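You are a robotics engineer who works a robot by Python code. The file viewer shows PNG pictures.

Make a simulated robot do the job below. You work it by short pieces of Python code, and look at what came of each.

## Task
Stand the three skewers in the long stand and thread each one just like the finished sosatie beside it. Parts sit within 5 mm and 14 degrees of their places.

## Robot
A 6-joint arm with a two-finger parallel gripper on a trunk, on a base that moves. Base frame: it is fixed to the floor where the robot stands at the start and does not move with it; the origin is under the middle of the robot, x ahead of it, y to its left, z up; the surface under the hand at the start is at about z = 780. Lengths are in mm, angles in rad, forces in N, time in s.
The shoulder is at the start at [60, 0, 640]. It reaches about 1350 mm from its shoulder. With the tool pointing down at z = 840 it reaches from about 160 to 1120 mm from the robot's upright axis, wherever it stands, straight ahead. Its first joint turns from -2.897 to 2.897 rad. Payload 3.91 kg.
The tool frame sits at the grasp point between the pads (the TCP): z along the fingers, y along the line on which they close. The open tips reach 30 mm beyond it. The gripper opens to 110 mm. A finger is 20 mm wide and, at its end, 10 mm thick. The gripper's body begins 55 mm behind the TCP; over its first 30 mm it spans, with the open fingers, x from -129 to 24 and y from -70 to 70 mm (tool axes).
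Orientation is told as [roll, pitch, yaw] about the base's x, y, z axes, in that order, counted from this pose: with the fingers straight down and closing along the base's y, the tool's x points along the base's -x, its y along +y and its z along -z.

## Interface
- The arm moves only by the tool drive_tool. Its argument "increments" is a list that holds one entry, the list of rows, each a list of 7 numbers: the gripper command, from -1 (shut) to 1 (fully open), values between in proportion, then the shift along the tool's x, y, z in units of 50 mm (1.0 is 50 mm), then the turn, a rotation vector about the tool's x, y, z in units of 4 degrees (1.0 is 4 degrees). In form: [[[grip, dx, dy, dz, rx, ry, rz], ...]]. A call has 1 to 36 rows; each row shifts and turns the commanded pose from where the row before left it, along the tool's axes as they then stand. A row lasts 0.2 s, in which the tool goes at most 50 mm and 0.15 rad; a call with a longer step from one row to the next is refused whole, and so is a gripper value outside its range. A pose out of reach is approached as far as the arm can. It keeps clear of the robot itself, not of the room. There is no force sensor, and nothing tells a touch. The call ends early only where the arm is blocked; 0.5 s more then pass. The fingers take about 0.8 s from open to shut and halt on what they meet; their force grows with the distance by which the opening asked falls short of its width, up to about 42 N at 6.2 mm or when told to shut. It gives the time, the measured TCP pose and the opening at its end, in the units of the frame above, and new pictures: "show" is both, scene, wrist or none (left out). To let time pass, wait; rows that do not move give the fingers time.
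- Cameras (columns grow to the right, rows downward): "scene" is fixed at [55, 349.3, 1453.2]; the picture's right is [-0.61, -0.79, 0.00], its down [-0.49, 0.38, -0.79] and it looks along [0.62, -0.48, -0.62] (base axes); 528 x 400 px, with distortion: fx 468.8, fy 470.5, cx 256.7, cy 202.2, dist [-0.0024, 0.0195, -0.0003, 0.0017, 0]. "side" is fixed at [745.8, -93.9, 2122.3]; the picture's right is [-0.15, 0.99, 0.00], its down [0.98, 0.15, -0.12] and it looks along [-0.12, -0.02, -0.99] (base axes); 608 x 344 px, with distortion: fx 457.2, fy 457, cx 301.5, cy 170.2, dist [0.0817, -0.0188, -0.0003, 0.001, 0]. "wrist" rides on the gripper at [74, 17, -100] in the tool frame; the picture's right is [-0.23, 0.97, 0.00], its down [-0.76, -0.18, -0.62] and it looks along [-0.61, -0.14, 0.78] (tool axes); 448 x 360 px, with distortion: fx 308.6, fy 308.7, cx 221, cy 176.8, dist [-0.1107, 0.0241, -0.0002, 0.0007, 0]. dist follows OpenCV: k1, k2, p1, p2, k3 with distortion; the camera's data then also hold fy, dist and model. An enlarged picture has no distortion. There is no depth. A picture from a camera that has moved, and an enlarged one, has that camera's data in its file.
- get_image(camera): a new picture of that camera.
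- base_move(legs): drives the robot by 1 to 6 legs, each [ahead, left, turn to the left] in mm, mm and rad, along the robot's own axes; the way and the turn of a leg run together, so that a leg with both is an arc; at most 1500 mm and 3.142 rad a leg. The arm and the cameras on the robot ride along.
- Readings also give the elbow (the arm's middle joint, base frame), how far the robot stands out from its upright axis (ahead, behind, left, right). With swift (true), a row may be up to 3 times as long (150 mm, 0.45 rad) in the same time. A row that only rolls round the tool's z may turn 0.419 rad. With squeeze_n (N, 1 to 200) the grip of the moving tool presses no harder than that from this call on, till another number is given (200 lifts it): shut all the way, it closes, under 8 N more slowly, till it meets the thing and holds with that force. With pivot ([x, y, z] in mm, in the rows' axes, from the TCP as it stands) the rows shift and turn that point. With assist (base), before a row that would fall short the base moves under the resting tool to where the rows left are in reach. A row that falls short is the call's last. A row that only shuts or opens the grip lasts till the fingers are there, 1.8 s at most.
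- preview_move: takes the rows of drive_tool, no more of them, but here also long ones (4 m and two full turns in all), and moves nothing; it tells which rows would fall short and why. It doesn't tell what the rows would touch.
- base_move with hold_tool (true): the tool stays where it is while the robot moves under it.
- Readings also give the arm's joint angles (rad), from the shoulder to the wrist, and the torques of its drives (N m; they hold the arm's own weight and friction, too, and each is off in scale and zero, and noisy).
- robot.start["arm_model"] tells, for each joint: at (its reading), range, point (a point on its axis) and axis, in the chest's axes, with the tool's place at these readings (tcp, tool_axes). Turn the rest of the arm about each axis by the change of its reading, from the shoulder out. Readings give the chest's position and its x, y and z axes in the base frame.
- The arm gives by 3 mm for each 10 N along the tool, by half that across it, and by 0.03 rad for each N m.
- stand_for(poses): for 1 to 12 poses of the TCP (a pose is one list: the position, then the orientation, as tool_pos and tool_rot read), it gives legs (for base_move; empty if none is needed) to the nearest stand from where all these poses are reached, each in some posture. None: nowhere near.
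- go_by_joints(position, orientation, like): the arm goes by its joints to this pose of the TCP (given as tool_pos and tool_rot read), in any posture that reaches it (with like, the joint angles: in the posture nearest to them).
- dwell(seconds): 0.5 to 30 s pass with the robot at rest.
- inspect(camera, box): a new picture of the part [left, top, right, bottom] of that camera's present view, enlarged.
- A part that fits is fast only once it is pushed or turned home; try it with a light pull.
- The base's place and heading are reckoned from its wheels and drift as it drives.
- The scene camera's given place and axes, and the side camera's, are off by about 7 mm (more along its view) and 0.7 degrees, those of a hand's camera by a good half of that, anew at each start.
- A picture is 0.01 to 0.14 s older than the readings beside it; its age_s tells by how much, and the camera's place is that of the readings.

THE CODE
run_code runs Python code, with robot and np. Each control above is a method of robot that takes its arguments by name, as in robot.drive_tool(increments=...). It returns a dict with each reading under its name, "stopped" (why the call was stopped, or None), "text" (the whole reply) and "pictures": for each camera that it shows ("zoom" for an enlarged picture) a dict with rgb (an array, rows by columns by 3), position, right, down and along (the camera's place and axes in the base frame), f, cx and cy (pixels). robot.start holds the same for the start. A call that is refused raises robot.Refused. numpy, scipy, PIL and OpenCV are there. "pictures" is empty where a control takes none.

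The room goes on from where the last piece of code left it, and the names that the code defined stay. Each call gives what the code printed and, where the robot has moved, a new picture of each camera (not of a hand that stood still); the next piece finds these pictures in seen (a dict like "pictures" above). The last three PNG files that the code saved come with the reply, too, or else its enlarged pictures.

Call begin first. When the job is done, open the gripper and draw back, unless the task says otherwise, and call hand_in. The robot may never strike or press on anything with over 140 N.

Request:
begin()

```text
The code runs in /workdir/runs/start0.
t: 0.0
tool_pos: [539.5, -73.3, 1058.0]
tool_rot: [-0.001, 0.0, 0.0]
finger_gap: 110.0
joint angles: [0.152, -0.188, 0.0, 1.782, 0.0, 1.546, -0.152]
joint torques: [0.21, -12.47, -0.93, -22.89, -0.44, -0.08, -0.26]
elbow: [-4.5, 8.4, 1232.0]
robot x, y, heading: [-0.1, -0.5, -0.001]
stands out: [670.0, 305.0, 305.0, 305.0]
chest position: [61.3, 0.3, 639.4]
chest axes: [[1.0, 0.0, -0.0021], [0.0, 1.0, 0.0002], [0.0021, -0.0002, 1.0]]
at 0 s; pictures: scene, wrist, side
```

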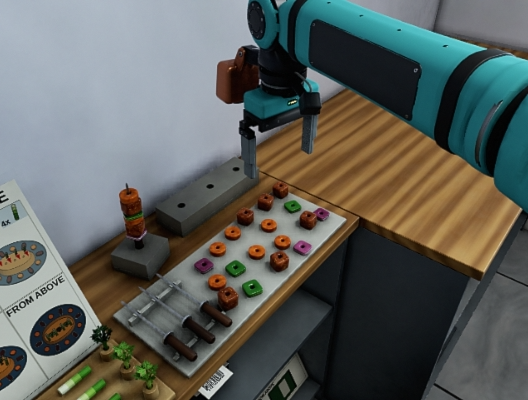

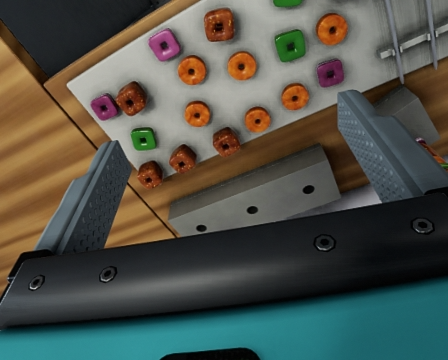

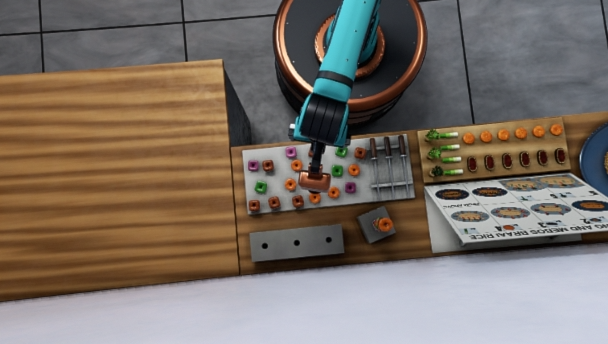

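```python
import json, cv2
from PIL import Image
print({k:(v if k!='pictures' else None) for k,v in robot.start.items()})
for k,p in robot.start['pictures'].items():
    print(k,{a:(b if a!='rgb' else b.shape) for a,b in p.items()})
def save(p,name): Image.fromarray(p['rgb'] if isinstance(p,dict) else p).save(name)
r=robot.inspect(camera='scene',box=[90,170,190,290]); z1=r['pictures']['zoom']; save(z1,'a.png')
print({a:(b if a!='rgb' else b.shape) for a,b in z1.items()})
r=robot.inspect(camera='scene',box=[100,240,260,380]); z2=r['pictures']['zoom']; save(z2,'b.png')
r=robot.inspect(camera='side',box=[230,120,430,280]); z3=r['pictures']['zoom']; save(z3,'c.png')
```

```text
{'stopped': None, 'text': 't: 0.0\ntool_pos: [539.5, -73.3, 1058.0]\ntool_rot: [-0.001, 0.0, 0.0]\nfinger_gap: 110.0\njoint angles: [0.152, -0.188, 0.0, 1.782, 0.0, 1.546, -0.152]\njoint torques: [0.21, -12.47, -0.93, -22.89, -0.44, -0.08, -0.26]\nelbow: [-4.5, 8.4, 1232.0]\nrobot x, y, heading: [-0.1, -0.5, -0.001]\nstands out: [670.0, 305.0, 305.0, 305.0]\nchest position: [61.3, 0.3, 639.4]\nchest axes: [[1.0, 0.0, -0.0021], [0.0, 1.0, 0.0002], [0.0021, -0.0002, 1.0]]', 't': 0.0, 'tool_pos': [539.5, -73.3, 1058.0], 'tool_rot': [-0.001, 0.0, 0.0], 'finger_gap': 110.0, 'joint angles': [0.152, -0.188, 0.0, 1.782, 0.0, 1.546, -0.152], 'joint torques': [0.21, -12.47, -0.93, -22.89, -0.44, -0.08, -0.26], 'elbow': [-4.5, 8.4, 1232.0], 'robot x, y, heading': [-0.1, -0.5, -0.001], 'stands out': [670.0, 305.0, 305.0, 305.0], 'chest position': [61.3, 0.3, 639.4], 'chest axes': [[1.0, 0.0, -0.0021], [0.0, 1.0, 0.0002], [0.0021, -0.0002, 1.0]], 'pictures': None, 'arm_model': {'at': [0.15219, -0.1878, 0.0, 1.78181, 0.00035, 1.54619, -0.15184], 'range': [[-2.86234, 2.86234], [-1.46608, 2.05949], [0.0, 0.0], [0.03491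, 2.56563], [-2.86234, 2.86234], [-2.00713, 2.00713], [-3.00197, 3.00197]], 'point': [[-1.0, 0.1, -149.4], [-1.3, 0.1, 0.6], [-34.5, 5.2, 175.3], [-67.1, 10.1, 591.5], [106.9, -16.6, 634.1], [474.6, -73.0, 626.2], [474.9, -73.0, 556.2]], 'axis': [[0.0021, -0.0002, -1.0], [0.1517, 0.9884, 0.0001], [0.0, 0.0, 0.0], [0.1517, 0.9884, 0.0001], [0.9882, -0.1516, -0.021], [0.1517, 0.9884, 0.0005], [0.0036, 0.0, -1.0]], 'slides': [False, False, False, False, False, False, False], 'tcp': [475.3, -73.0, 421.2], 'tool_axes': [[-1.0, 0.0004, -0.0036], [0.0004, 1.0, 0.0], [0.0036, 0.0, -1.0]]}}
scene {'position': array([  55. ,  349.3, 1453.2]), 'right': array([-0.6102, -0.7923,  0.    ]), 'down': array([-0.4901,  0.3774, -0.7857]), 'along': array([ 0.6225, -0.4794, -0.6186]), 'f': 468.8, 'cx': 256.7, 'cy': 202.2, 'fy': 470.5, 'dist': array([-0.0024,  0.0195, -0.0003,  0.0017,  0.    ]), 'model': 'radial', 'age_s': 0.133, 'rgb': (400, 528, 3)}
wrist {'position': array([ 465.8,  -57.1, 1158.9]), 'right': array([ 2.279e-01,  9.737e-01, -8.000e-04]), 'down': array([ 0.7624, -0.1779,  0.6221]), 'along': array([ 0.6056, -0.1425, -0.783 ]), 'f': 308.6, 'cx': 221.0, 'cy': 176.8, 'fy': 308.7, 'dist': array([-0.1107,  0.0241, -0.0002,  0.0007,  0.    ]), 'model': 'radial', 'age_s': 0.14, 'rgb': (360, 448, 3)}
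side {'position': array([ 745.8,  -93.9, 2122.3]), 'right': array([-0.1477,  0.989 ,  0.    ]), 'down': array([ 0.9821,  0.1466, -0.1186]), 'along': array([-0.1173, -0.0175, -0.9929]), 'f': 457.2, 'cx': 301.5, 'cy': 170.2, 'fy': 457.0, 'dist': array([ 0.0817, -0.0188, -0.0003,  0.001 ,  0.    ]), 'model': 'radial', 'age_s': 0.126, 'rgb': (344, 608, 3)}
{'position': array([  55. ,  349.3, 1453.2]), 'right': array([-0.6102, -0.7923,  0.    ]), 'down': array([-0.4901,  0.3774, -0.7857]), 'along': array([ 0.6225, -0.4794, -0.6186]), 'f': 1562.9, 'cx': 653.5, 'cy': 107.0, 'age_s': 0.133, 'rgb': (399, 528, 3)}
at 0 s; pictures: a.png, b.png, c.png
```

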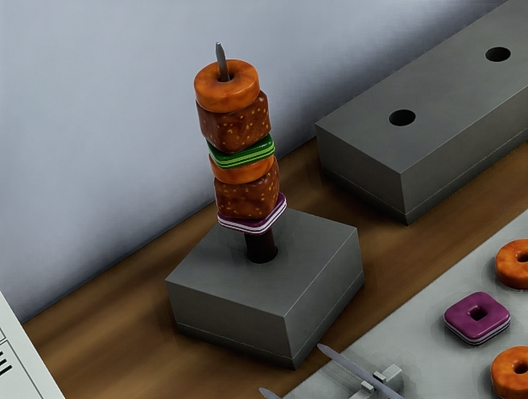

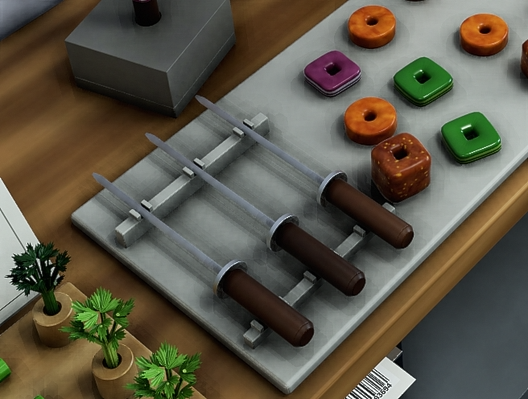

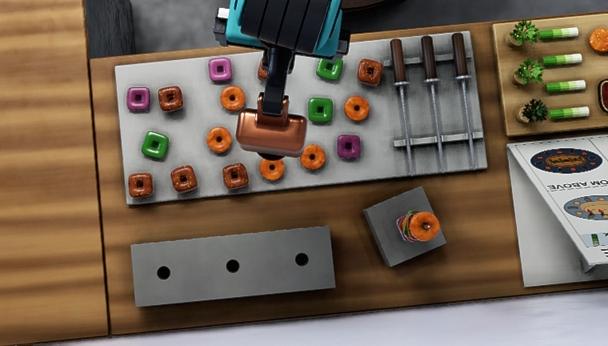

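```python
from scipy.spatial.transform import Rotation as Rot
import time
np.set_printoptions(precision=2,suppress=True,linewidth=160)
R0=np.diag([-1.,1,-1])
def rpy2R(r): return Rot.from_euler('xyz',r).as_matrix()@R0
def R2rpy(R): return Rot.from_matrix(R@R0).as_euler('xyz')
def Kof(p): return np.array([[p['f'],0,p['cx']],[0,p.get('fy',p['f']),p['cy']],[0,0,1.]])
def Dof(p): return np.array(p.get('dist',np.zeros(5)),float)
def Rcam(p):
    M=np.stack([p['right'],p['down'],p['along']],1); U,_,Vt=np.linalg.svd(M); return U@Vt
def ray(p,uv):
    n=cv2.undistortPoints(np.array([[uv]],float),Kof(p),Dof(p))[0,0]
    d=Rcam(p)@np.array([n[0],n[1],1]); return np.array(p['position'],float),d/np.linalg.norm(d)
def onz(p,uv,z):
    o,d=ray(p,uv); return o+d*(z-o[2])/d[2]
def proj(p,X):
    X=np.atleast_2d(np.array(X,float)); Xc=(X-p['position'])@Rcam(p)
    return cv2.projectPoints(Xc,np.zeros(3),np.zeros(3),Kof(p),Dof(p))[0][:,0]
def tri(obs):
    A=np.zeros((3,3));b=np.zeros(3);rs=[ray(p,uv) for p,uv in obs]
    for o,d in rs:
        M=np.eye(3)-np.outer(d,d);A+=M;b+=M@o
    X=np.linalg.solve(A,b)
    return X,np.array([np.linalg.norm(np.cross(X-o,d)) for o,d in rs])
print('holes')
for a,b in [((402,117),(302,259)),((498,54),(233,266))]:
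    print(tri([(z1,a),(z3,b)]))
print('tip',tri([(z1,(219,43)),(z3,(428,227))]))
print('skewer tips')
for a,b in [((197,97),(412,175)),((147,134),(443,172)),((95,174),(473,169))]:
    print(tri([(z2,a),(z3,b)]))
for a,b in [((405,238),(396,40)),((356,284),(427,37)),((303,334),(457,34))]:
    print(tri([(z2,a),(z3,b)]))
print('tray',tri([(z2,(289,388)),(z3,(475,29))]),tri([(z2,(72,217)),(z3,(487,167))]))
r=robot.inspect(camera='scene',box=[105,178,170,260]); z4=r['pictures']['zoom']; save(z4,'a.png')
r=robot.inspect(camera='side',box=[345,195,410,250]); z5=r['pictures']['zoom']; save(z5,'b.png')
r=robot.inspect(camera='scene',box=[180,170,350,320]); z6=r['pictures']['zoom']; save(z6,'c.png')
```

```text
holes
(array([777.6 ,  -7.94, 822.88]), array([4.76, 4.76]))
(array([799.7 , -95.61, 821.32]), array([4.32, 4.32]))
tip (array([716.28, 120.95, 973.66]), array([4.6, 4.6]))
skewer tips
(array([647.29, 123.07, 804.57]), array([5.56, 5.56]))
(array([637.29, 163.46, 805.42]), array([5.8, 5.8]))
(array([627.43, 203.02, 804.94]), array([6.27, 6.27]))
(array([471.03,  78.98, 805.27]), array([6.66, 6.66]))
(array([460.95, 119.8 , 806.69]), array([6.75, 6.75]))
(array([451.1 , 160.08, 806.88]), array([7.51, 7.51]))
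tray (array([436.34, 182.92, 794.87]), array([4.3, 4.3])) (array([620.23, 225.03, 787.61]), array([6.07, 6.07]))
at 0 s; pictures: a.png, b.png, c.png
```

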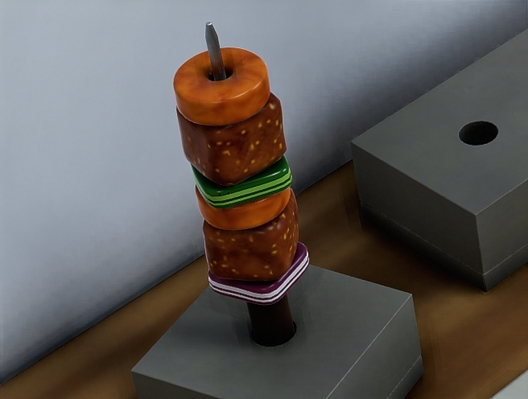

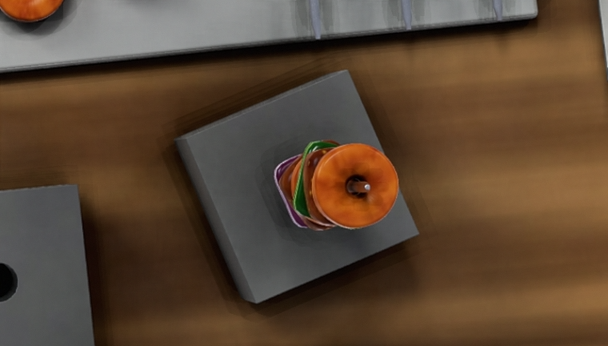

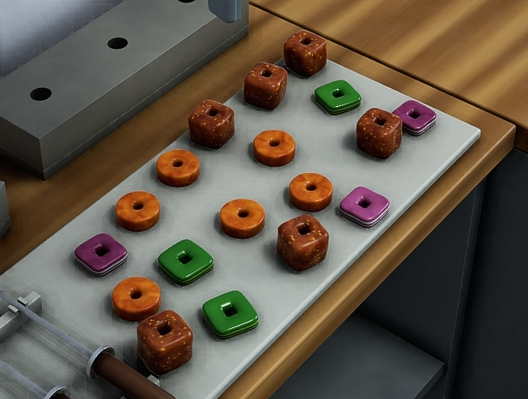

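```python
S=robot.start['pictures']
th=np.radians(14); U=np.array([np.cos(th),np.sin(th),0]); V=np.array([-np.sin(th),np.cos(th),0]); Z=np.array([0,0,1.])
T=np.stack([U,V,Z],1)
def uvz(X): return np.array(X)@T
def W(u,v,z): return T@np.array([u,v,z],float)
for uv in [(107,339),(608,293),(350,316)]: print('far edge',uvz(onz(z3,uv,780)))
for uv in [(90,59),(490,22)]: print('near edge',uvz(onz(z3,uv,780)))
for uv in [(164,273),(233,266),(302,259),(131,244),(329,226),(335,288),(135,306)]: print('stand',uvz(onz(z3,uv,822)))
r=robot.inspect(camera='scene',box=[190,20,350,190]); z7=r['pictures']['zoom']; save(z7,'a.png')
r=robot.inspect(camera='side',box=[270,80,370,200]); z8=r['pictures']['zoom']; save(z8,'b.png')
r=robot.inspect(camera='scene',box=[330,0,528,150]); z9=r['pictures']['zoom']; save(z9,'c.png')
```

```text
far edge [ 830.57 -465.38  780.  ]
far edge [834.78 204.9  780.  ]
far edge [ 831.71 -141.08  780.  ]
near edge [ 452.96 -458.56  780.  ]
near edge [454.35  94.32 780.  ]
stand [ 750.06 -379.11  822.  ]
stand [ 749.72 -289.26  822.  ]
stand [ 749.37 -199.27  822.  ]
stand [ 708.84 -418.59  822.  ]
stand [ 710.44 -159.87  822.  ]
stand [ 790.38 -160.6   822.  ]
stand [ 788.37 -420.01  822.  ]
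at 0 s; pictures: a.png, b.png, c.png
```

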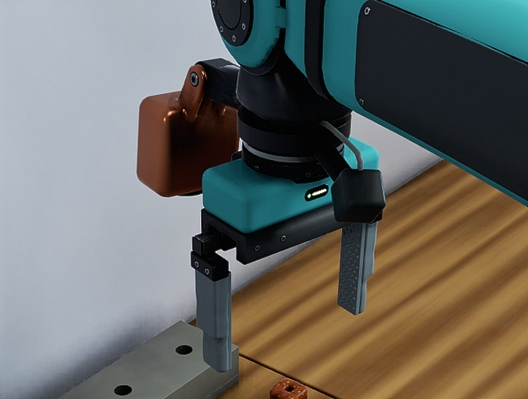

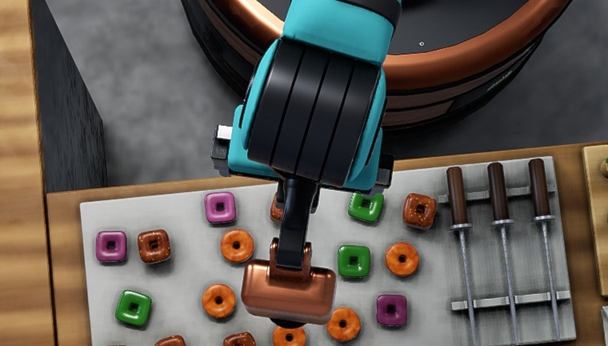

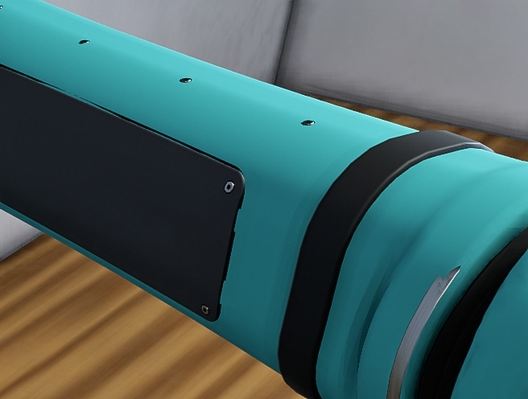

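```python
st={'p':np.array(robot.start['tool_pos'],float),'R':rpy2R(robot.start['tool_rot']),'g':1.0,'last':robot.start}
def upd(r):
    st['p']=np.array(r['tool_pos'],float); st['R']=rpy2R(r['tool_rot']); st['last']=r
def mkrows(p0,Ra,p1,Rb,g,step,rstep,ease=False):
    rv=Rot.from_matrix(Ra.T@Rb).as_rotvec(); d=p1-p0
    n=int(max(1,np.ceil(np.linalg.norm(d)/step),np.ceil(np.linalg.norm(rv)/rstep)))
    rows=[];R=Ra.copy()
    for i in range(n):
        rows.append([float(g)]+list(map(float,R.T@d/n/50))+list(map(float,rv/n/np.radians(4))))
        R=R@Rot.from_rotvec(rv/n).as_matrix()
    return rows
def drive(rows,**kw):
    for i in range(0,len(rows),36):
        r=robot.drive_tool(increments=[rows[i:i+36]],**kw); upd(r)
        if r['stopped']: print('STOPPED',r['stopped'],r['text']); raise RuntimeError('stopped')
    return r
def Ruv(yaw=0,pitch=0,roll=0):
    # degrees, in table frame; pitch>0: fingers lean to point along the yawed +u
    return T@Rot.from_euler('z',yaw,degrees=True).as_matrix()@Rot.from_euler('y',-pitch,degrees=True).as_matrix()@Rot.from_euler('x',roll,degrees=True).as_matrix()@R0
def err(p,R): return st['p']-p, np.degrees(Rot.from_matrix(st['R']@R.T).as_rotvec())
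def go(p,R=None,g=None,step=30,rstep=0.1,verbose=True,**kw):
    p=np.array(p,float); R=st['R'] if R is None else R
    if g is not None: st['g']=g
    r=drive(mkrows(st['p'],st['R'],p,R,st['g'],step,rstep),**kw)
    if verbose: print('t',r['t'],'uvz',uvz(st['p']),'err',*err(p,R),'gap',r['finger_gap'])
    return r
shots=[]
def shot(name=None,box=None,cam='wrist'):
    r=robot.get_image(camera=cam) if box is None else robot.inspect(camera=cam,box=box)
    p=dict(list(r['pictures'].values())[0]); p['tp']=st['p'].copy(); p['tR']=st['R'].copy(); p['cam']=cam
    shots.append(p); p['id']=len(shots)-1
    if name: save(p,name)
    return p
r=robot.get_image(camera='wrist'); print(r.keys()); print(r['text'])
go(W(560,-250,1000),Ruv(0,-20))
a=shot('a.png')
print(a['tR'].T@(a['position']-a['tp']), a['tR'].T@Rcam(a))
go(W(560,-250,1000),Ruv(0,-20))
print(st['last']['text'])
```

```text
dict_keys(['stopped', 'text', 'taken', 'pictures'])
taken
t 2.4 uvz [ 559.69 -248.58 1000.5 ] err [-0.65  1.3   0.5 ] [-0.01 -0.18 -0.  ] gap 110.0
[  72.27   17.09 -100.67] [[-0.23 -0.76 -0.61]
 [ 0.97 -0.18 -0.14]
 [-0.   -0.62  0.78]]
t 3.1 uvz [ 559.49 -250.19  999.8 ] err [-0.45 -0.3  -0.2 ] [-0.01 -0.18 -0.  ] gap 110.0
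t: 3.1
tool_pos: [603.4, -107.4, 999.8]
tool_rot: [-0.001, 0.346, 0.244]
finger_gap: 110.0
joint angles: [0.148, 0.035, 0.0, 1.684, -0.133, 1.742, -0.393]
joint torques: [0.55, -26.3, -1.25, -22.04, -0.67, 0.34, -0.24]
elbow: [124.0, -10.4, 1229.8]
joints allow a turn about the tool's z of: [3.316, -2.618]
robot x, y, heading: [-0.1, -0.5, -0.001]
stands out: [763.0, 305.0, 305.0, 305.0]
chest position: [61.4, -0.2, 638.9]
chest axes: [[1.0, 0.0, -0.0032], [0.0, 1.0, 0.0004], [0.0032, -0.0004, 1.0]]
at 3 s; pictures: scene, wrist, side, a.png
```

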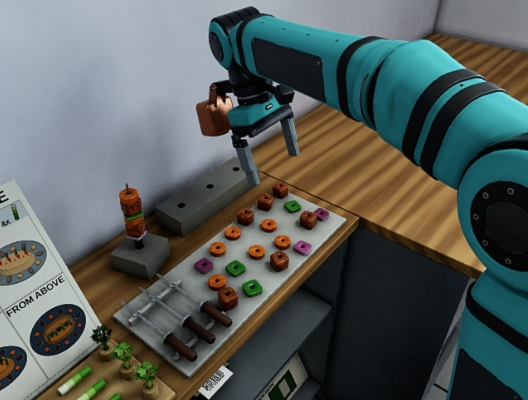

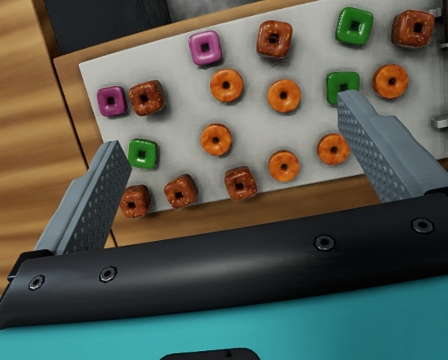

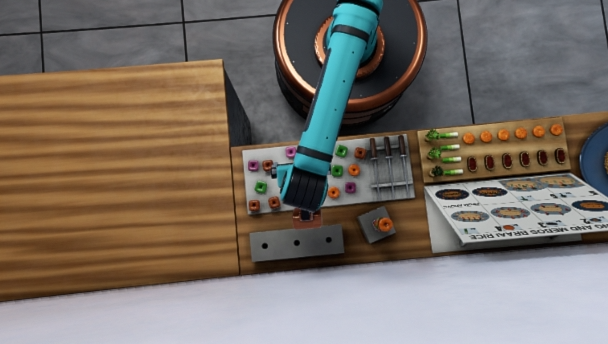

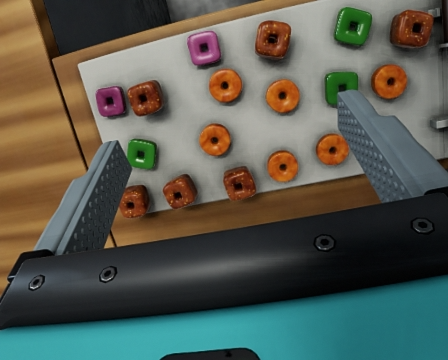

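```python
def rep():
    a=shot(); 
    print(st['last']['t'],st['p'],np.array(st['last']['tool_rot'])*1000,'cam',a['position'],'mount',a['tR'].T@(a['position']-a['tp']),np.array(st['last']['joint angles'])*1000, st['last']['chest position'])
rep()
for i in range(4):
    drive([[1,0,0,0,0,0,0]]); rep()
print('steps')
for i in range(4):
    drive([[1,0,0.02,0,0,0,0]]); rep()
for i in range(4):
    drive([[1,0,-0.02,0,0,0,0]]); rep()
r=robot.dwell(seconds=1); upd(r); rep()
r=robot.dwell(seconds=1); upd(r); rep()
print(shots[-1]['position'].tolist(), shots[-1]['right'].tolist())
```

```text
3.1 [ 603.4 -107.4  999.8] [ -1. 346. 244.] cam [ 566.7  -98.9 1120.3] mount [  72.44   17.01 -101.99] [ 148.   35.    0. 1684. -133. 1742. -393.] [61.4, -0.2, 638.9]
3.3 [ 603.1 -107.5  999.8] [ -1. 346. 244.] cam [ 566.4  -99.  1120.3] mount [  72.44   17.01 -101.99] [ 148.   35.    0. 1686. -133. 1740. -393.] [61.3, -0.2, 638.9]
3.6 [ 603.1 -107.5  999.8] [ -1. 346. 244.] cam [ 566.4  -98.9 1120.3] mount [  72.41   17.11 -102.  ] [ 148.   35.    0. 1686. -133. 1740. -393.] [61.3, -0.2, 638.9]
3.9 [ 603.1 -107.5  999.8] [ -1. 346. 244.] cam [ 566.4  -98.9 1120.3] mount [  72.41   17.11 -102.  ] [ 148.   35.    0. 1686. -133. 1740. -393.] [61.3, -0.2, 638.9]
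4.2 [ 603.1 -107.5  999.8] [ -1. 346. 244.] cam [ 566.4  -98.9 1120.3] mount [  72.41   17.11 -102.  ] [ 148.   35.    0. 1686. -133. 1740. -393.] [61.3, -0.2, 638.9]
steps
4.8 [ 603.5 -109.  1001. ] [ -1. 346. 244.] cam [ 565.6  -98.  1119.9] mount [  72.42   19.73 -100.3 ] [ 147.   33.    0. 1686. -133. 1740. -391.] [61.3, -0.2, 638.9]
5.4 [ 603.  -105.8 1001.1] [ -1. 346. 244.] cam [ 565.2  -97.2 1120.1] mount [  72.91   17.38 -100.23] [ 145.   33.    0. 1686. -131. 1742. -389.] [61.3, -0.2, 638.9]
5.9 [ 602.9 -104.1  997.9] [ -1. 346. 244.] cam [ 565.5  -96.9 1118.7] mount [  73.47   15.92 -101.94] [ 143.   33.    0. 1688. -131. 1740. -387.] [61.3, -0.2, 638.9]
6.4 [ 603.7 -104.3 1000.2] [ -1. 346. 244.] cam [ 563.1  -94.  1117.5] mount [ 74.5   19.71 -97.85] [ 143.   31.    0. 1689. -131. 1740. -386.] [61.3, -0.2, 638.9]
6.8 [ 604.2 -105.3  998.3] [ -1. 346. 244.] cam [ 565.   -95.6 1119.8] mount [  74.79   18.78 -102.21] [ 143.   33.    0. 1688. -131. 1740. -386.] [61.3, -0.2, 638.9]
7.5 [ 604.1 -106.  1000.5] [ -1. 346. 244.] cam [ 565.1  -97.6 1120.2] mount [  74.29   17.47 -100.48] [ 145.   33.    0. 1686. -131. 1740. -389.] [61.3, -0.2, 638.9]
7.8 [ 604.1 -106.2 1000.5] [ -1. 346. 244.] cam [ 565.1  -97.8 1120.2] mount [  74.29   17.47 -100.48] [ 145.   33.    0. 1686. -131. 1740. -389.] [61.3, -0.2, 638.9]
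8.3 [ 604.2 -107.1 1001.9] [ -1. 346. 244.] cam [ 566.3  -98.5 1121.3] mount [  73.14   17.4  -100.57] [ 148.   35.    0. 1684. -131. 1742. -391.] [61.3, -0.2, 638.9]
9.3 [ 604.2 -107.  1001.9] [ -1. 346. 244.] cam [ 566.4  -98.5 1121.3] mount [  73.07   17.28 -100.6 ] [ 148.   35.    0. 1684. -133. 1742. -391.] [61.3, -0.2, 638.9]
10.3 [ 604.2 -107.  1001.9] [ -1. 346. 244.] cam [ 566.4  -98.5 1121.3] mount [  73.07   17.28 -100.6 ] [ 148.   35.    0. 1684. -133. 1742. -391.] [61.3, -0.2, 638.9]
[566.4, -98.5, 1121.3] [-0.0267, 0.9966, -0.0777]
at 10 s; pictures: scene, wrist, side
```

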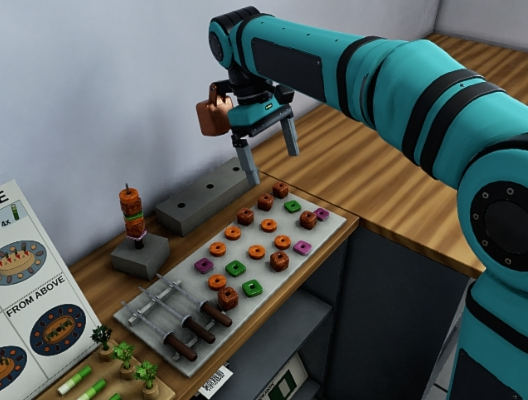

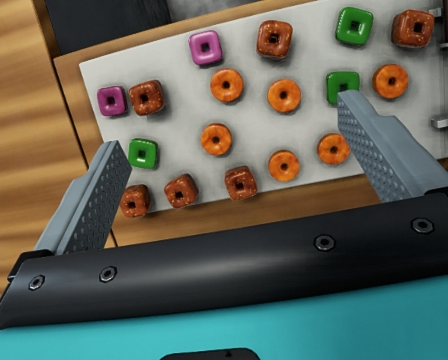

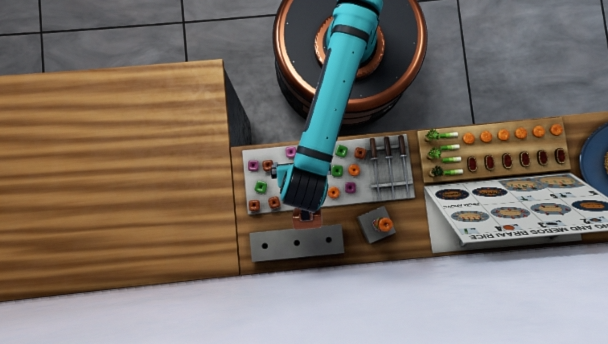

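```python
def gray(p): return cv2.cvtColor(p['rgb'],cv2.COLOR_RGB2GRAY).astype(np.float32)
def shift(a,b,box):
    l,t,r_,bt=box
    M=np.eye(2,3,dtype=np.float32); M[0,2]=l; M[1,2]=t
    _,M=cv2.findTransformECC(gray(a)[t:bt,l:r_],gray(b),M,cv2.MOTION_TRANSLATION,(3,100,1e-6),None,3)
    return M[:,2]-[l,t]
for s in shots: print(s['id'],shift(shots[1],s,(170,20,320,195)), s['right'],(s['down']*1000), s['age_s'])
```

```text
0 [-1.21  0.22] [-0.03  1.   -0.08] [943.6  50.8 327. ] 0.113
1 [0.   0.03] [-0.03  1.   -0.08] [943.6  50.7 327. ] 0.141
2 [ 0.67 -0.03] [-0.03  1.   -0.08] [943.6  50.8 327.1] 0.126
3 [0.67 0.02] [-0.03  1.   -0.08] [943.6  50.9 327.1] 0.126
4 [ 0.66 -0.01] [-0.03  1.   -0.08] [943.6  50.9 327.1] 0.127
5 [ 0.64 -0.01] [-0.03  1.   -0.08] [943.6  50.9 327.1] 0.128
6 [0.15 0.17] [-0.03  1.   -0.08] [944.1  50.3 325.8] 0.113
7 [-1.69  0.17] [-0.03  1.   -0.08] [943.4  52.5 327.4] 0.131
8 [-2.1   0.32] [-0.03  1.   -0.08] [944.   51.  325.7] 0.116
9 [-2.68  0.48] [-0.03  1.   -0.08] [943.7  51.8 326.8] 0.117
10 [-3.13  0.44] [-0.03  1.   -0.08] [944.   51.7 325.7] 0.118
11 [-1.78 -0.36] [-0.03  1.   -0.08] [943.8  52.7 326.3] 0.12
12 [-1.37 -0.11] [-0.03  1.   -0.08] [943.8  52.8 326.2] 0.138
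13 [-0.29 -0.05] [-0.03  1.   -0.08] [944.4  50.6 325. ] 0.139
14 [ 0.09 -0.23] [-0.03  1.   -0.08] [944.4  50.8 324.9] 0.142
15 [ 0.09 -0.21] [-0.03  1.   -0.08] [944.4  50.8 324.8] 0.111
at 10 s; pictures: none, as the robot has not moved
```

```python
cmd={'p':W(560,-250,1000)+np.array([0.3,0.5,-0.3]),'R':Ruv(0,-20)}
log=[]
def apply_rows(rows):
    for r in rows:
        cmd['p']=cmd['p']+cmd['R']@np.array(r[1:4])*50
        cmd['R']=cmd['R']@Rot.from_rotvec(np.array(r[4:7])*np.radians(4)).as_matrix()
def drive(rows,**kw):
    for i in range(0,len(rows),36):
        r=robot.drive_tool(increments=[rows[i:i+36]],**kw); upd(r); apply_rows(rows[i:i+36])
        if r['stopped']: print('STOPPED',r['stopped'],r['text']); raise RuntimeError('stopped')
    return r
def settle(s=0.6):
    r=robot.dwell(seconds=s); upd(r); return r
def go(p,R=None,g=None,step=30,rstep=0.1,verbose=True,wait=0.6,**kw):
    p=np.array(p,float); R=cmd['R'] if R is None else R
    if g is not None: st['g']=g
    r=drive(mkrows(cmd['p'],cmd['R'],p,R,st['g'],step,rstep),**kw)
    if wait: r=settle(wait)
    e=err(p,R); log.append((p.copy(),R.copy(),e[0],e[1],r['joint angles'],r['joint torques'],r['chest axes']))
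    if verbose: print('t',r['t'],'cmd',uvz(p),'err',uvz(e[0]),uvz(e[1]),'gap',r['finger_gap'])
    return r
def shot(name=None,box=None,cam='wrist'):
    r=robot.get_image(camera=cam) if box is None else robot.inspect(camera=cam,box=box)
    p=dict(list(r['pictures'].values())[0]); p['tp']=st['p'].copy(); p['tR']=st['R'].copy(); p['cam']=cam
    p['cp']=cmd['p'].copy(); p['cR']=cmd['R'].copy(); p['box']=box
    shots.append(p); p['id']=len(shots)-1
    if name: save(p,name)
    return p
cal=[]
for (u,v,z,yw,pt) in [(560,-250,930,0,-20),(560,-330,900,0,0),(590,-170,900,0,0),(600,-250,930,0,15),(560,-250,900,-45,0),(560,-280,900,-90,0)]:
    go(W(u,v,z),Ruv(yw,pt)); cal.append(shot())
    print(st['last']['joint angles'],st['last']['joints allow a turn about the tool\'s z of'] if 'joints allow a turn about the tool\'s z of' in st['last'] else None)
def mosaic(ps,name,nc=3):
    ims=[p['rgb'] if isinstance(p,dict) else p for p in ps]
    h=max(i.shape[0] for i in ims); w=max(i.shape[1] for i in ims); nr=(len(ims)+nc-1)//nc
    M=np.zeros((nr*h,nc*w,3),np.uint8)
    for k,i in enumerate(ims): M[k//nc*h:k//nc*h+i.shape[0],k%nc*w:k%nc*w+i.shape[1]]=i
    save(M,name)
mosaic(cal,'a.png')
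```

```text
t 12.1 cmd [ 560. -250.  930.] err [-1.84 -0.99  2.1 ] [ 0.05  0.05 -0.1 ] gap 110.0
[0.148, 0.047, 0.0, 1.798, -0.131, 1.62, -0.375] None
t 14.0 cmd [ 560. -330.  900.] err [-0.72 -1.24 -0.6 ] [ 0.    0.23 -0.19] gap 110.0
[0.319, 0.016, 0.0, 1.868, 0.0, 1.26, -0.562] None
t 16.4 cmd [ 590. -170.  900.] err [-0.31  2.05  1.3 ] [ 0.    0.23 -0.19] gap 110.0
[0.038, -0.049, 0.0, 1.936, 0.0, 1.257, -0.279] None
t 18.1 cmd [ 600. -250.  930.] err [-1.53 -1.76  1.2 ] [0.17 0.05 0.02] gap 110.0
[0.208, -0.077, 0.0, 1.922, 0.133, 1.065, -0.503] None
t 21.1 cmd [ 560. -250.  900.] err [-2.13 -0.09 -0.4 ] [0.04 0.04 0.12] gap 110.0
[0.197, -0.051, 0.0, 1.937, 0.0, 1.253, 0.342] None
t 24.0 cmd [ 560. -280.  900.] err [-1.5  -1.89  0.7 ] [0.46 0.23 0.26] gap 110.0
[0.248, -0.026, 0.0, 1.913, 0.005, 1.258, 1.073] None
at 24 s; pictures: scene, wrist, side, a.png
```

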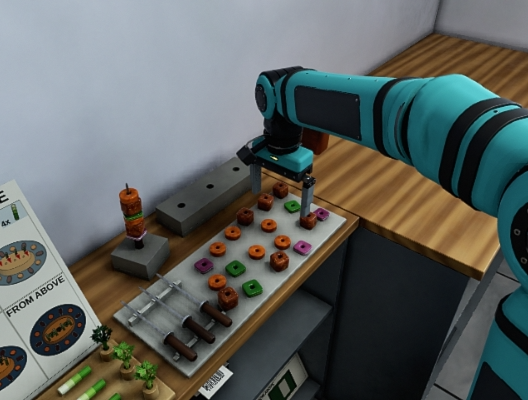

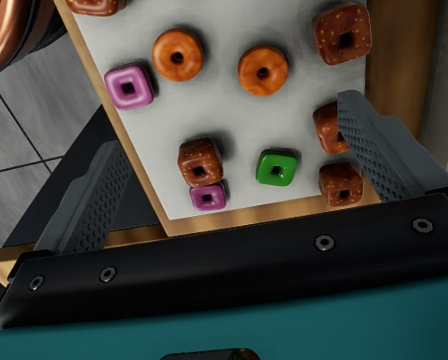

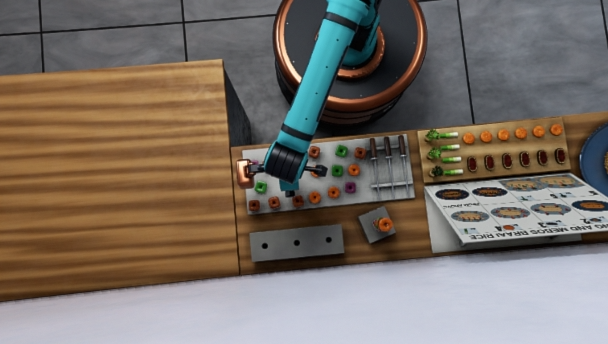

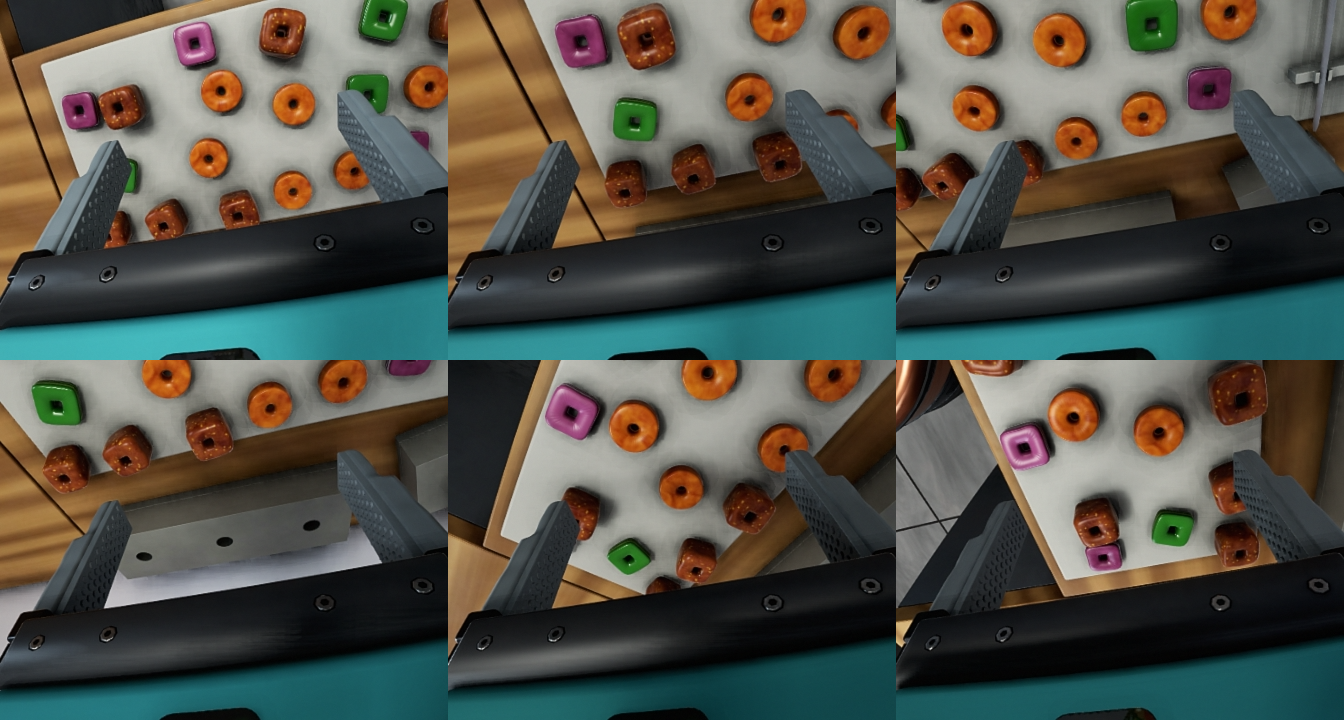

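```python
cal2=[]
for (u,v,z,yw,pt) in [(540,-280,920,-135,0),(530,-260,930,-175,0),(560,-200,930,-90,-15),(560,-330,880,-90,0),(560,-260,880,-45,-15),(540,-250,870,0,0),(560,-280,900,45,0),(560,-250,900,90,0),(550,-300,940,90,-15)]:
    go(W(u,v,z),Ruv(yw,pt)); cal2.append(shot())
mosaic(cal2,'a.png')
```

```text
t 26.6 cmd [ 540. -280.  920.] err [-2.36 -1.22  0.6 ] [0.2  0.04 0.11] gap 110.0
t 29.0 cmd [ 530. -260.  930.] err [-2.59 -2.7   0.6 ] [0.22 0.08 0.17] gap 110.0
t 33.3 cmd [ 560. -200.  930.] err [-0.05 -2.07  0.5 ] [0.13 0.06 0.16] gap 110.0
t 35.4 cmd [ 560. -330.  880.] err [-2.15 -2.84 -0.2 ] [ 0.17  0.06 -0.09] gap 110.0
t 38.3 cmd [ 560. -260.  880.] err [-0.21 -0.57  2.1 ] [0.33 0.25 0.05] gap 110.0
t 41.2 cmd [ 540. -250.  870.] err [-0.85 -0.78  0.3 ] [0.29 0.   0.15] gap 110.0
t 43.8 cmd [ 560. -280.  900.] err [-1.36 -0.07  1.1 ] [ 0.32  0.49 -0.1 ] gap 110.0
t 46.5 cmd [ 560. -250.  900.] err [-2.4  -1.16  1.6 ] [ 0.06  0.17 -0.07] gap 110.0
t 48.2 cmd [ 550. -300.  940.] err [-2.07 -1.51  2.3 ] [0.22 0.06 0.09] gap 110.0
at 48 s; pictures: scene, wrist, side, a.png
```

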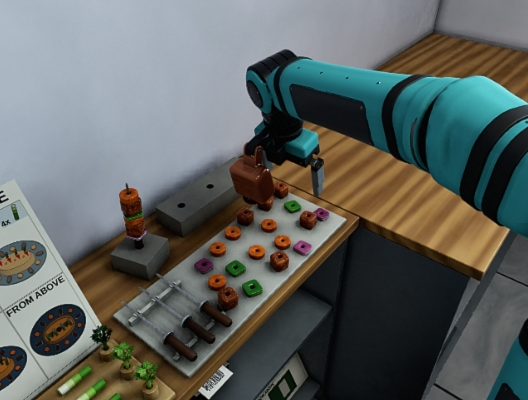

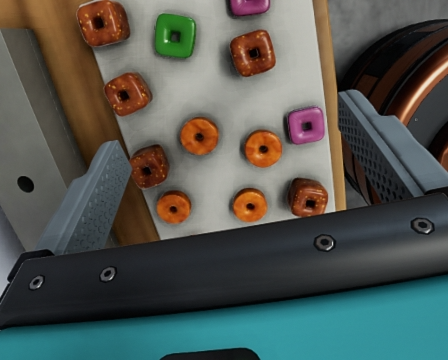

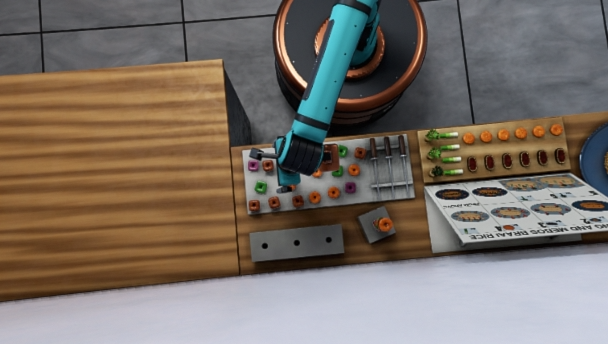

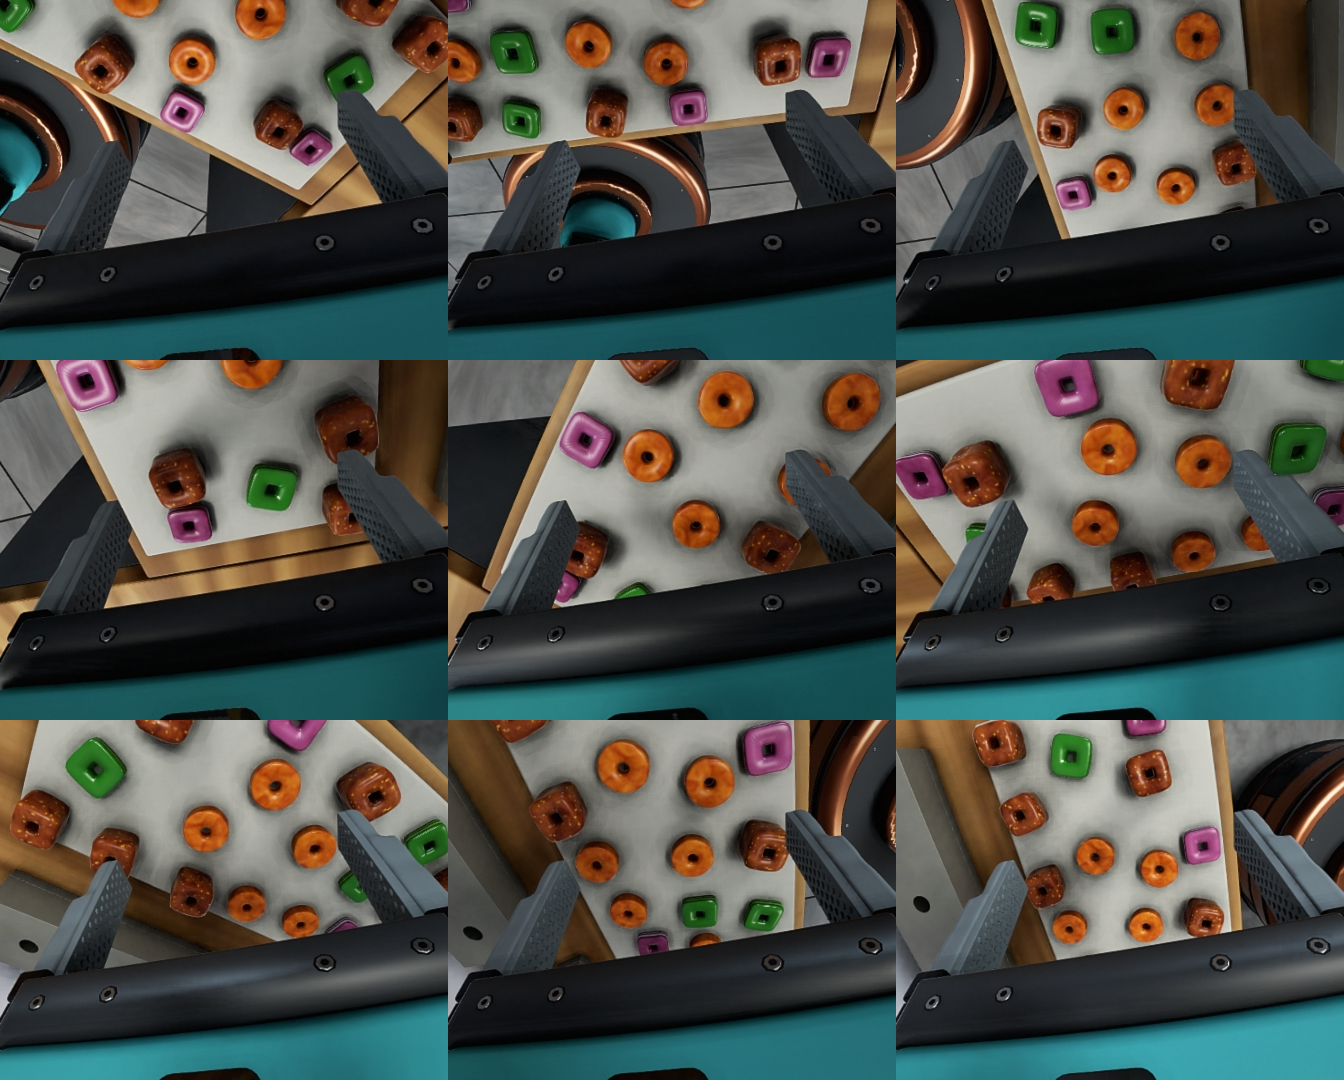

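```python
from scipy.optimize import least_squares
from scipy import ndimage as ndi
dp=np.mean([l[2] for l in log],0); dr=np.mean([l[3] for l in log],0); print(dp,dr,np.std([l[2] for l in log],0),np.std([l[3] for l in log],0))
dR=Rot.from_rotvec(np.radians(dr)).as_matrix()
for s in cal+cal2: s['cp']=s['cp']+dp; s['cR']=dR@s['cR']
cmd['p']=cmd['p']+dp; cmd['R']=dR@cmd['R']; log0=log; log=[]
m0=np.mean([s['tR'].T@(s['position']-s['tp']) for s in shots],0)
Rm0=Rot.from_matrix([s['tR'].T@Rcam(s) for s in shots]).mean().as_matrix()
print(m0,Rm0)
def blobs(p,up=3):
    im=cv2.resize(p['rgb'],None,fx=up,fy=up,interpolation=cv2.INTER_CUBIC)
    hsv=cv2.cvtColor(im,cv2.COLOR_RGB2HSV).astype(int);H,Sa,Va=hsv[...,0],hsv[...,1],hsv[...,2]
    out=[]
    for k,m in [('A',(H>=5)&(H<=18)&(Sa>170)&(Va>75)),('G',(H>45)&(H<80)&(Sa>110)&(Va>25)),('O',(H>135)&(H<172)&(Sa>70)&(Va>35))]:
        m=cv2.morphologyEx(m.astype(np.uint8),cv2.MORPH_OPEN,np.ones((5,5),np.uint8))
        cs,_=cv2.findContours(m,cv2.RETR_EXTERNAL,cv2.CHAIN_APPROX_NONE)
        for c in cs:
            A=cv2.contourArea(c); h=cv2.convexHull(c)
            if A<400*up*up or A/cv2.contourArea(h)<0.95: continue
            pts=(h[:,0]+0.5)/up-0.5
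            if pts.min()<1.5 or pts[:,0].max()>p['rgb'].shape[1]-2.5: continue
            n=cv2.undistortPoints(pts[:,None].astype(float),Kof(p),Dof(p))[:,0]
            d=np.c_[n,np.ones(len(n))]; d/=np.linalg.norm(d,axis=1)[:,None]
            c0=d.mean(0)
            for it in range(3):
                c0/=np.linalg.norm(c0); e1=np.cross([0,1,0],c0); e1/=np.linalg.norm(e1); e2=np.cross(c0,e1)
                q=np.c_[d@e1/(d@c0),d@e2/(d@c0)]*1000; Mo=cv2.moments(q.astype(np.float32))
                c0=c0+e1*Mo['m10']/Mo['m00']/1000+e2*Mo['m01']/Mo['m00']/1000
            uv=cv2.projectPoints(c0[None],np.zeros(3),np.zeros(3),Kof(p),Dof(p))[0][0,0]
            out.append((k,uv,pts,abs(Mo['m00'])))
    return out
vis=[];dets=[]
for i,s in enumerate(cal+cal2):
    im=s['rgb'].copy()
    for k,uv,pts,A in blobs(s):
        X=onz(s,uv,792); dets.append((i,k,uv,X,A*np.sum((X-s['position'])**2)/1e6))
        cv2.polylines(im,[np.round(pts*16).astype(np.int32)],True,(0,255,255),1,cv2.LINE_AA,4)
    vis.append(im[:250])
mosaic(vis,'a.png')
cl=[]
for d in dets:
    for c in cl:
        if c[0][1]==d[1] and np.linalg.norm(c[0][3]-d[3])<18: c.append(d);break
    else: cl.append([d])
for c in cl: print(c[0][1],len(c),uvz(np.mean([d[3] for d in c],0)),np.std([d[3] for d in c],0),[int(d[4]) for d in c])
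```

```text
[-1.16 -1.44  0.88] [0.14 0.17 0.03] [0.73 1.22 0.88] [0.12 0.13 0.13]
[  73.49   17.15 -101.03] [[-0.23 -0.76 -0.61]
 [ 0.97 -0.18 -0.14]
 [-0.   -0.62  0.78]]
A 8 [ 631.33 -211.94  792.  ] [3.86 1.78 0.  ] [873, 828, 852, 802, 680, 733, 775, 796]
A 6 [ 622.18 -156.94  792.  ] [2.25 2.69 0.  ] [623, 862, 874, 847, 716, 716]
A 11 [ 587.28 -280.03  792.  ] [2.96 2.38 0.  ] [880, 868, 777, 809, 848, 787, 866, 812, 870, 895, 865]
A 10 [ 555.48 -200.14  792.  ] [3.45 1.89 0.  ] [873, 814, 877, 844, 836, 886, 855, 796, 802, 810]
A 8 [ 531.41 -256.52  792.  ] [3.6  3.23 0.  ] [855, 853, 315, 846, 882, 871, 867, 848]
O 6 [ 520.3 -385.7  792. ] [2.75 3.37 0.  ] [786, 870, 634, 704, 759, 717]
O 9 [ 490.98 -271.8   792.  ] [2.62 2.46 0.  ] [898, 856, 812, 807, 792, 802, 310, 870, 870]
A 1 [ 534.36 -340.21  792.  ] [0. 0. 0.] [993]
G 7 [ 586.05 -366.4   792.  ] [2.9  2.84 0.  ] [932, 910, 810, 821, 902, 941, 961]
O 2 [ 613.2 -105.9  792. ] [3.25 0.04 0.  ] [820, 523]
A 1 [ 649.68 -339.74  792.  ] [0. 0. 0.] [905]
G 2 [ 498.64 -122.33  792.  ] [1.04 2.5  0.  ] [798, 819]
G 4 [ 558.19 -141.03  792.  ] [3.06 1.98 0.  ] [918, 966, 908, 825]
A 1 [ 493.05 -194.3   792.  ] [0. 0. 0.] [801]
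A 1 [ 635.31 -328.38  792.  ] [0. 0. 0.] [951]
at 48 s; pictures: a.png
```

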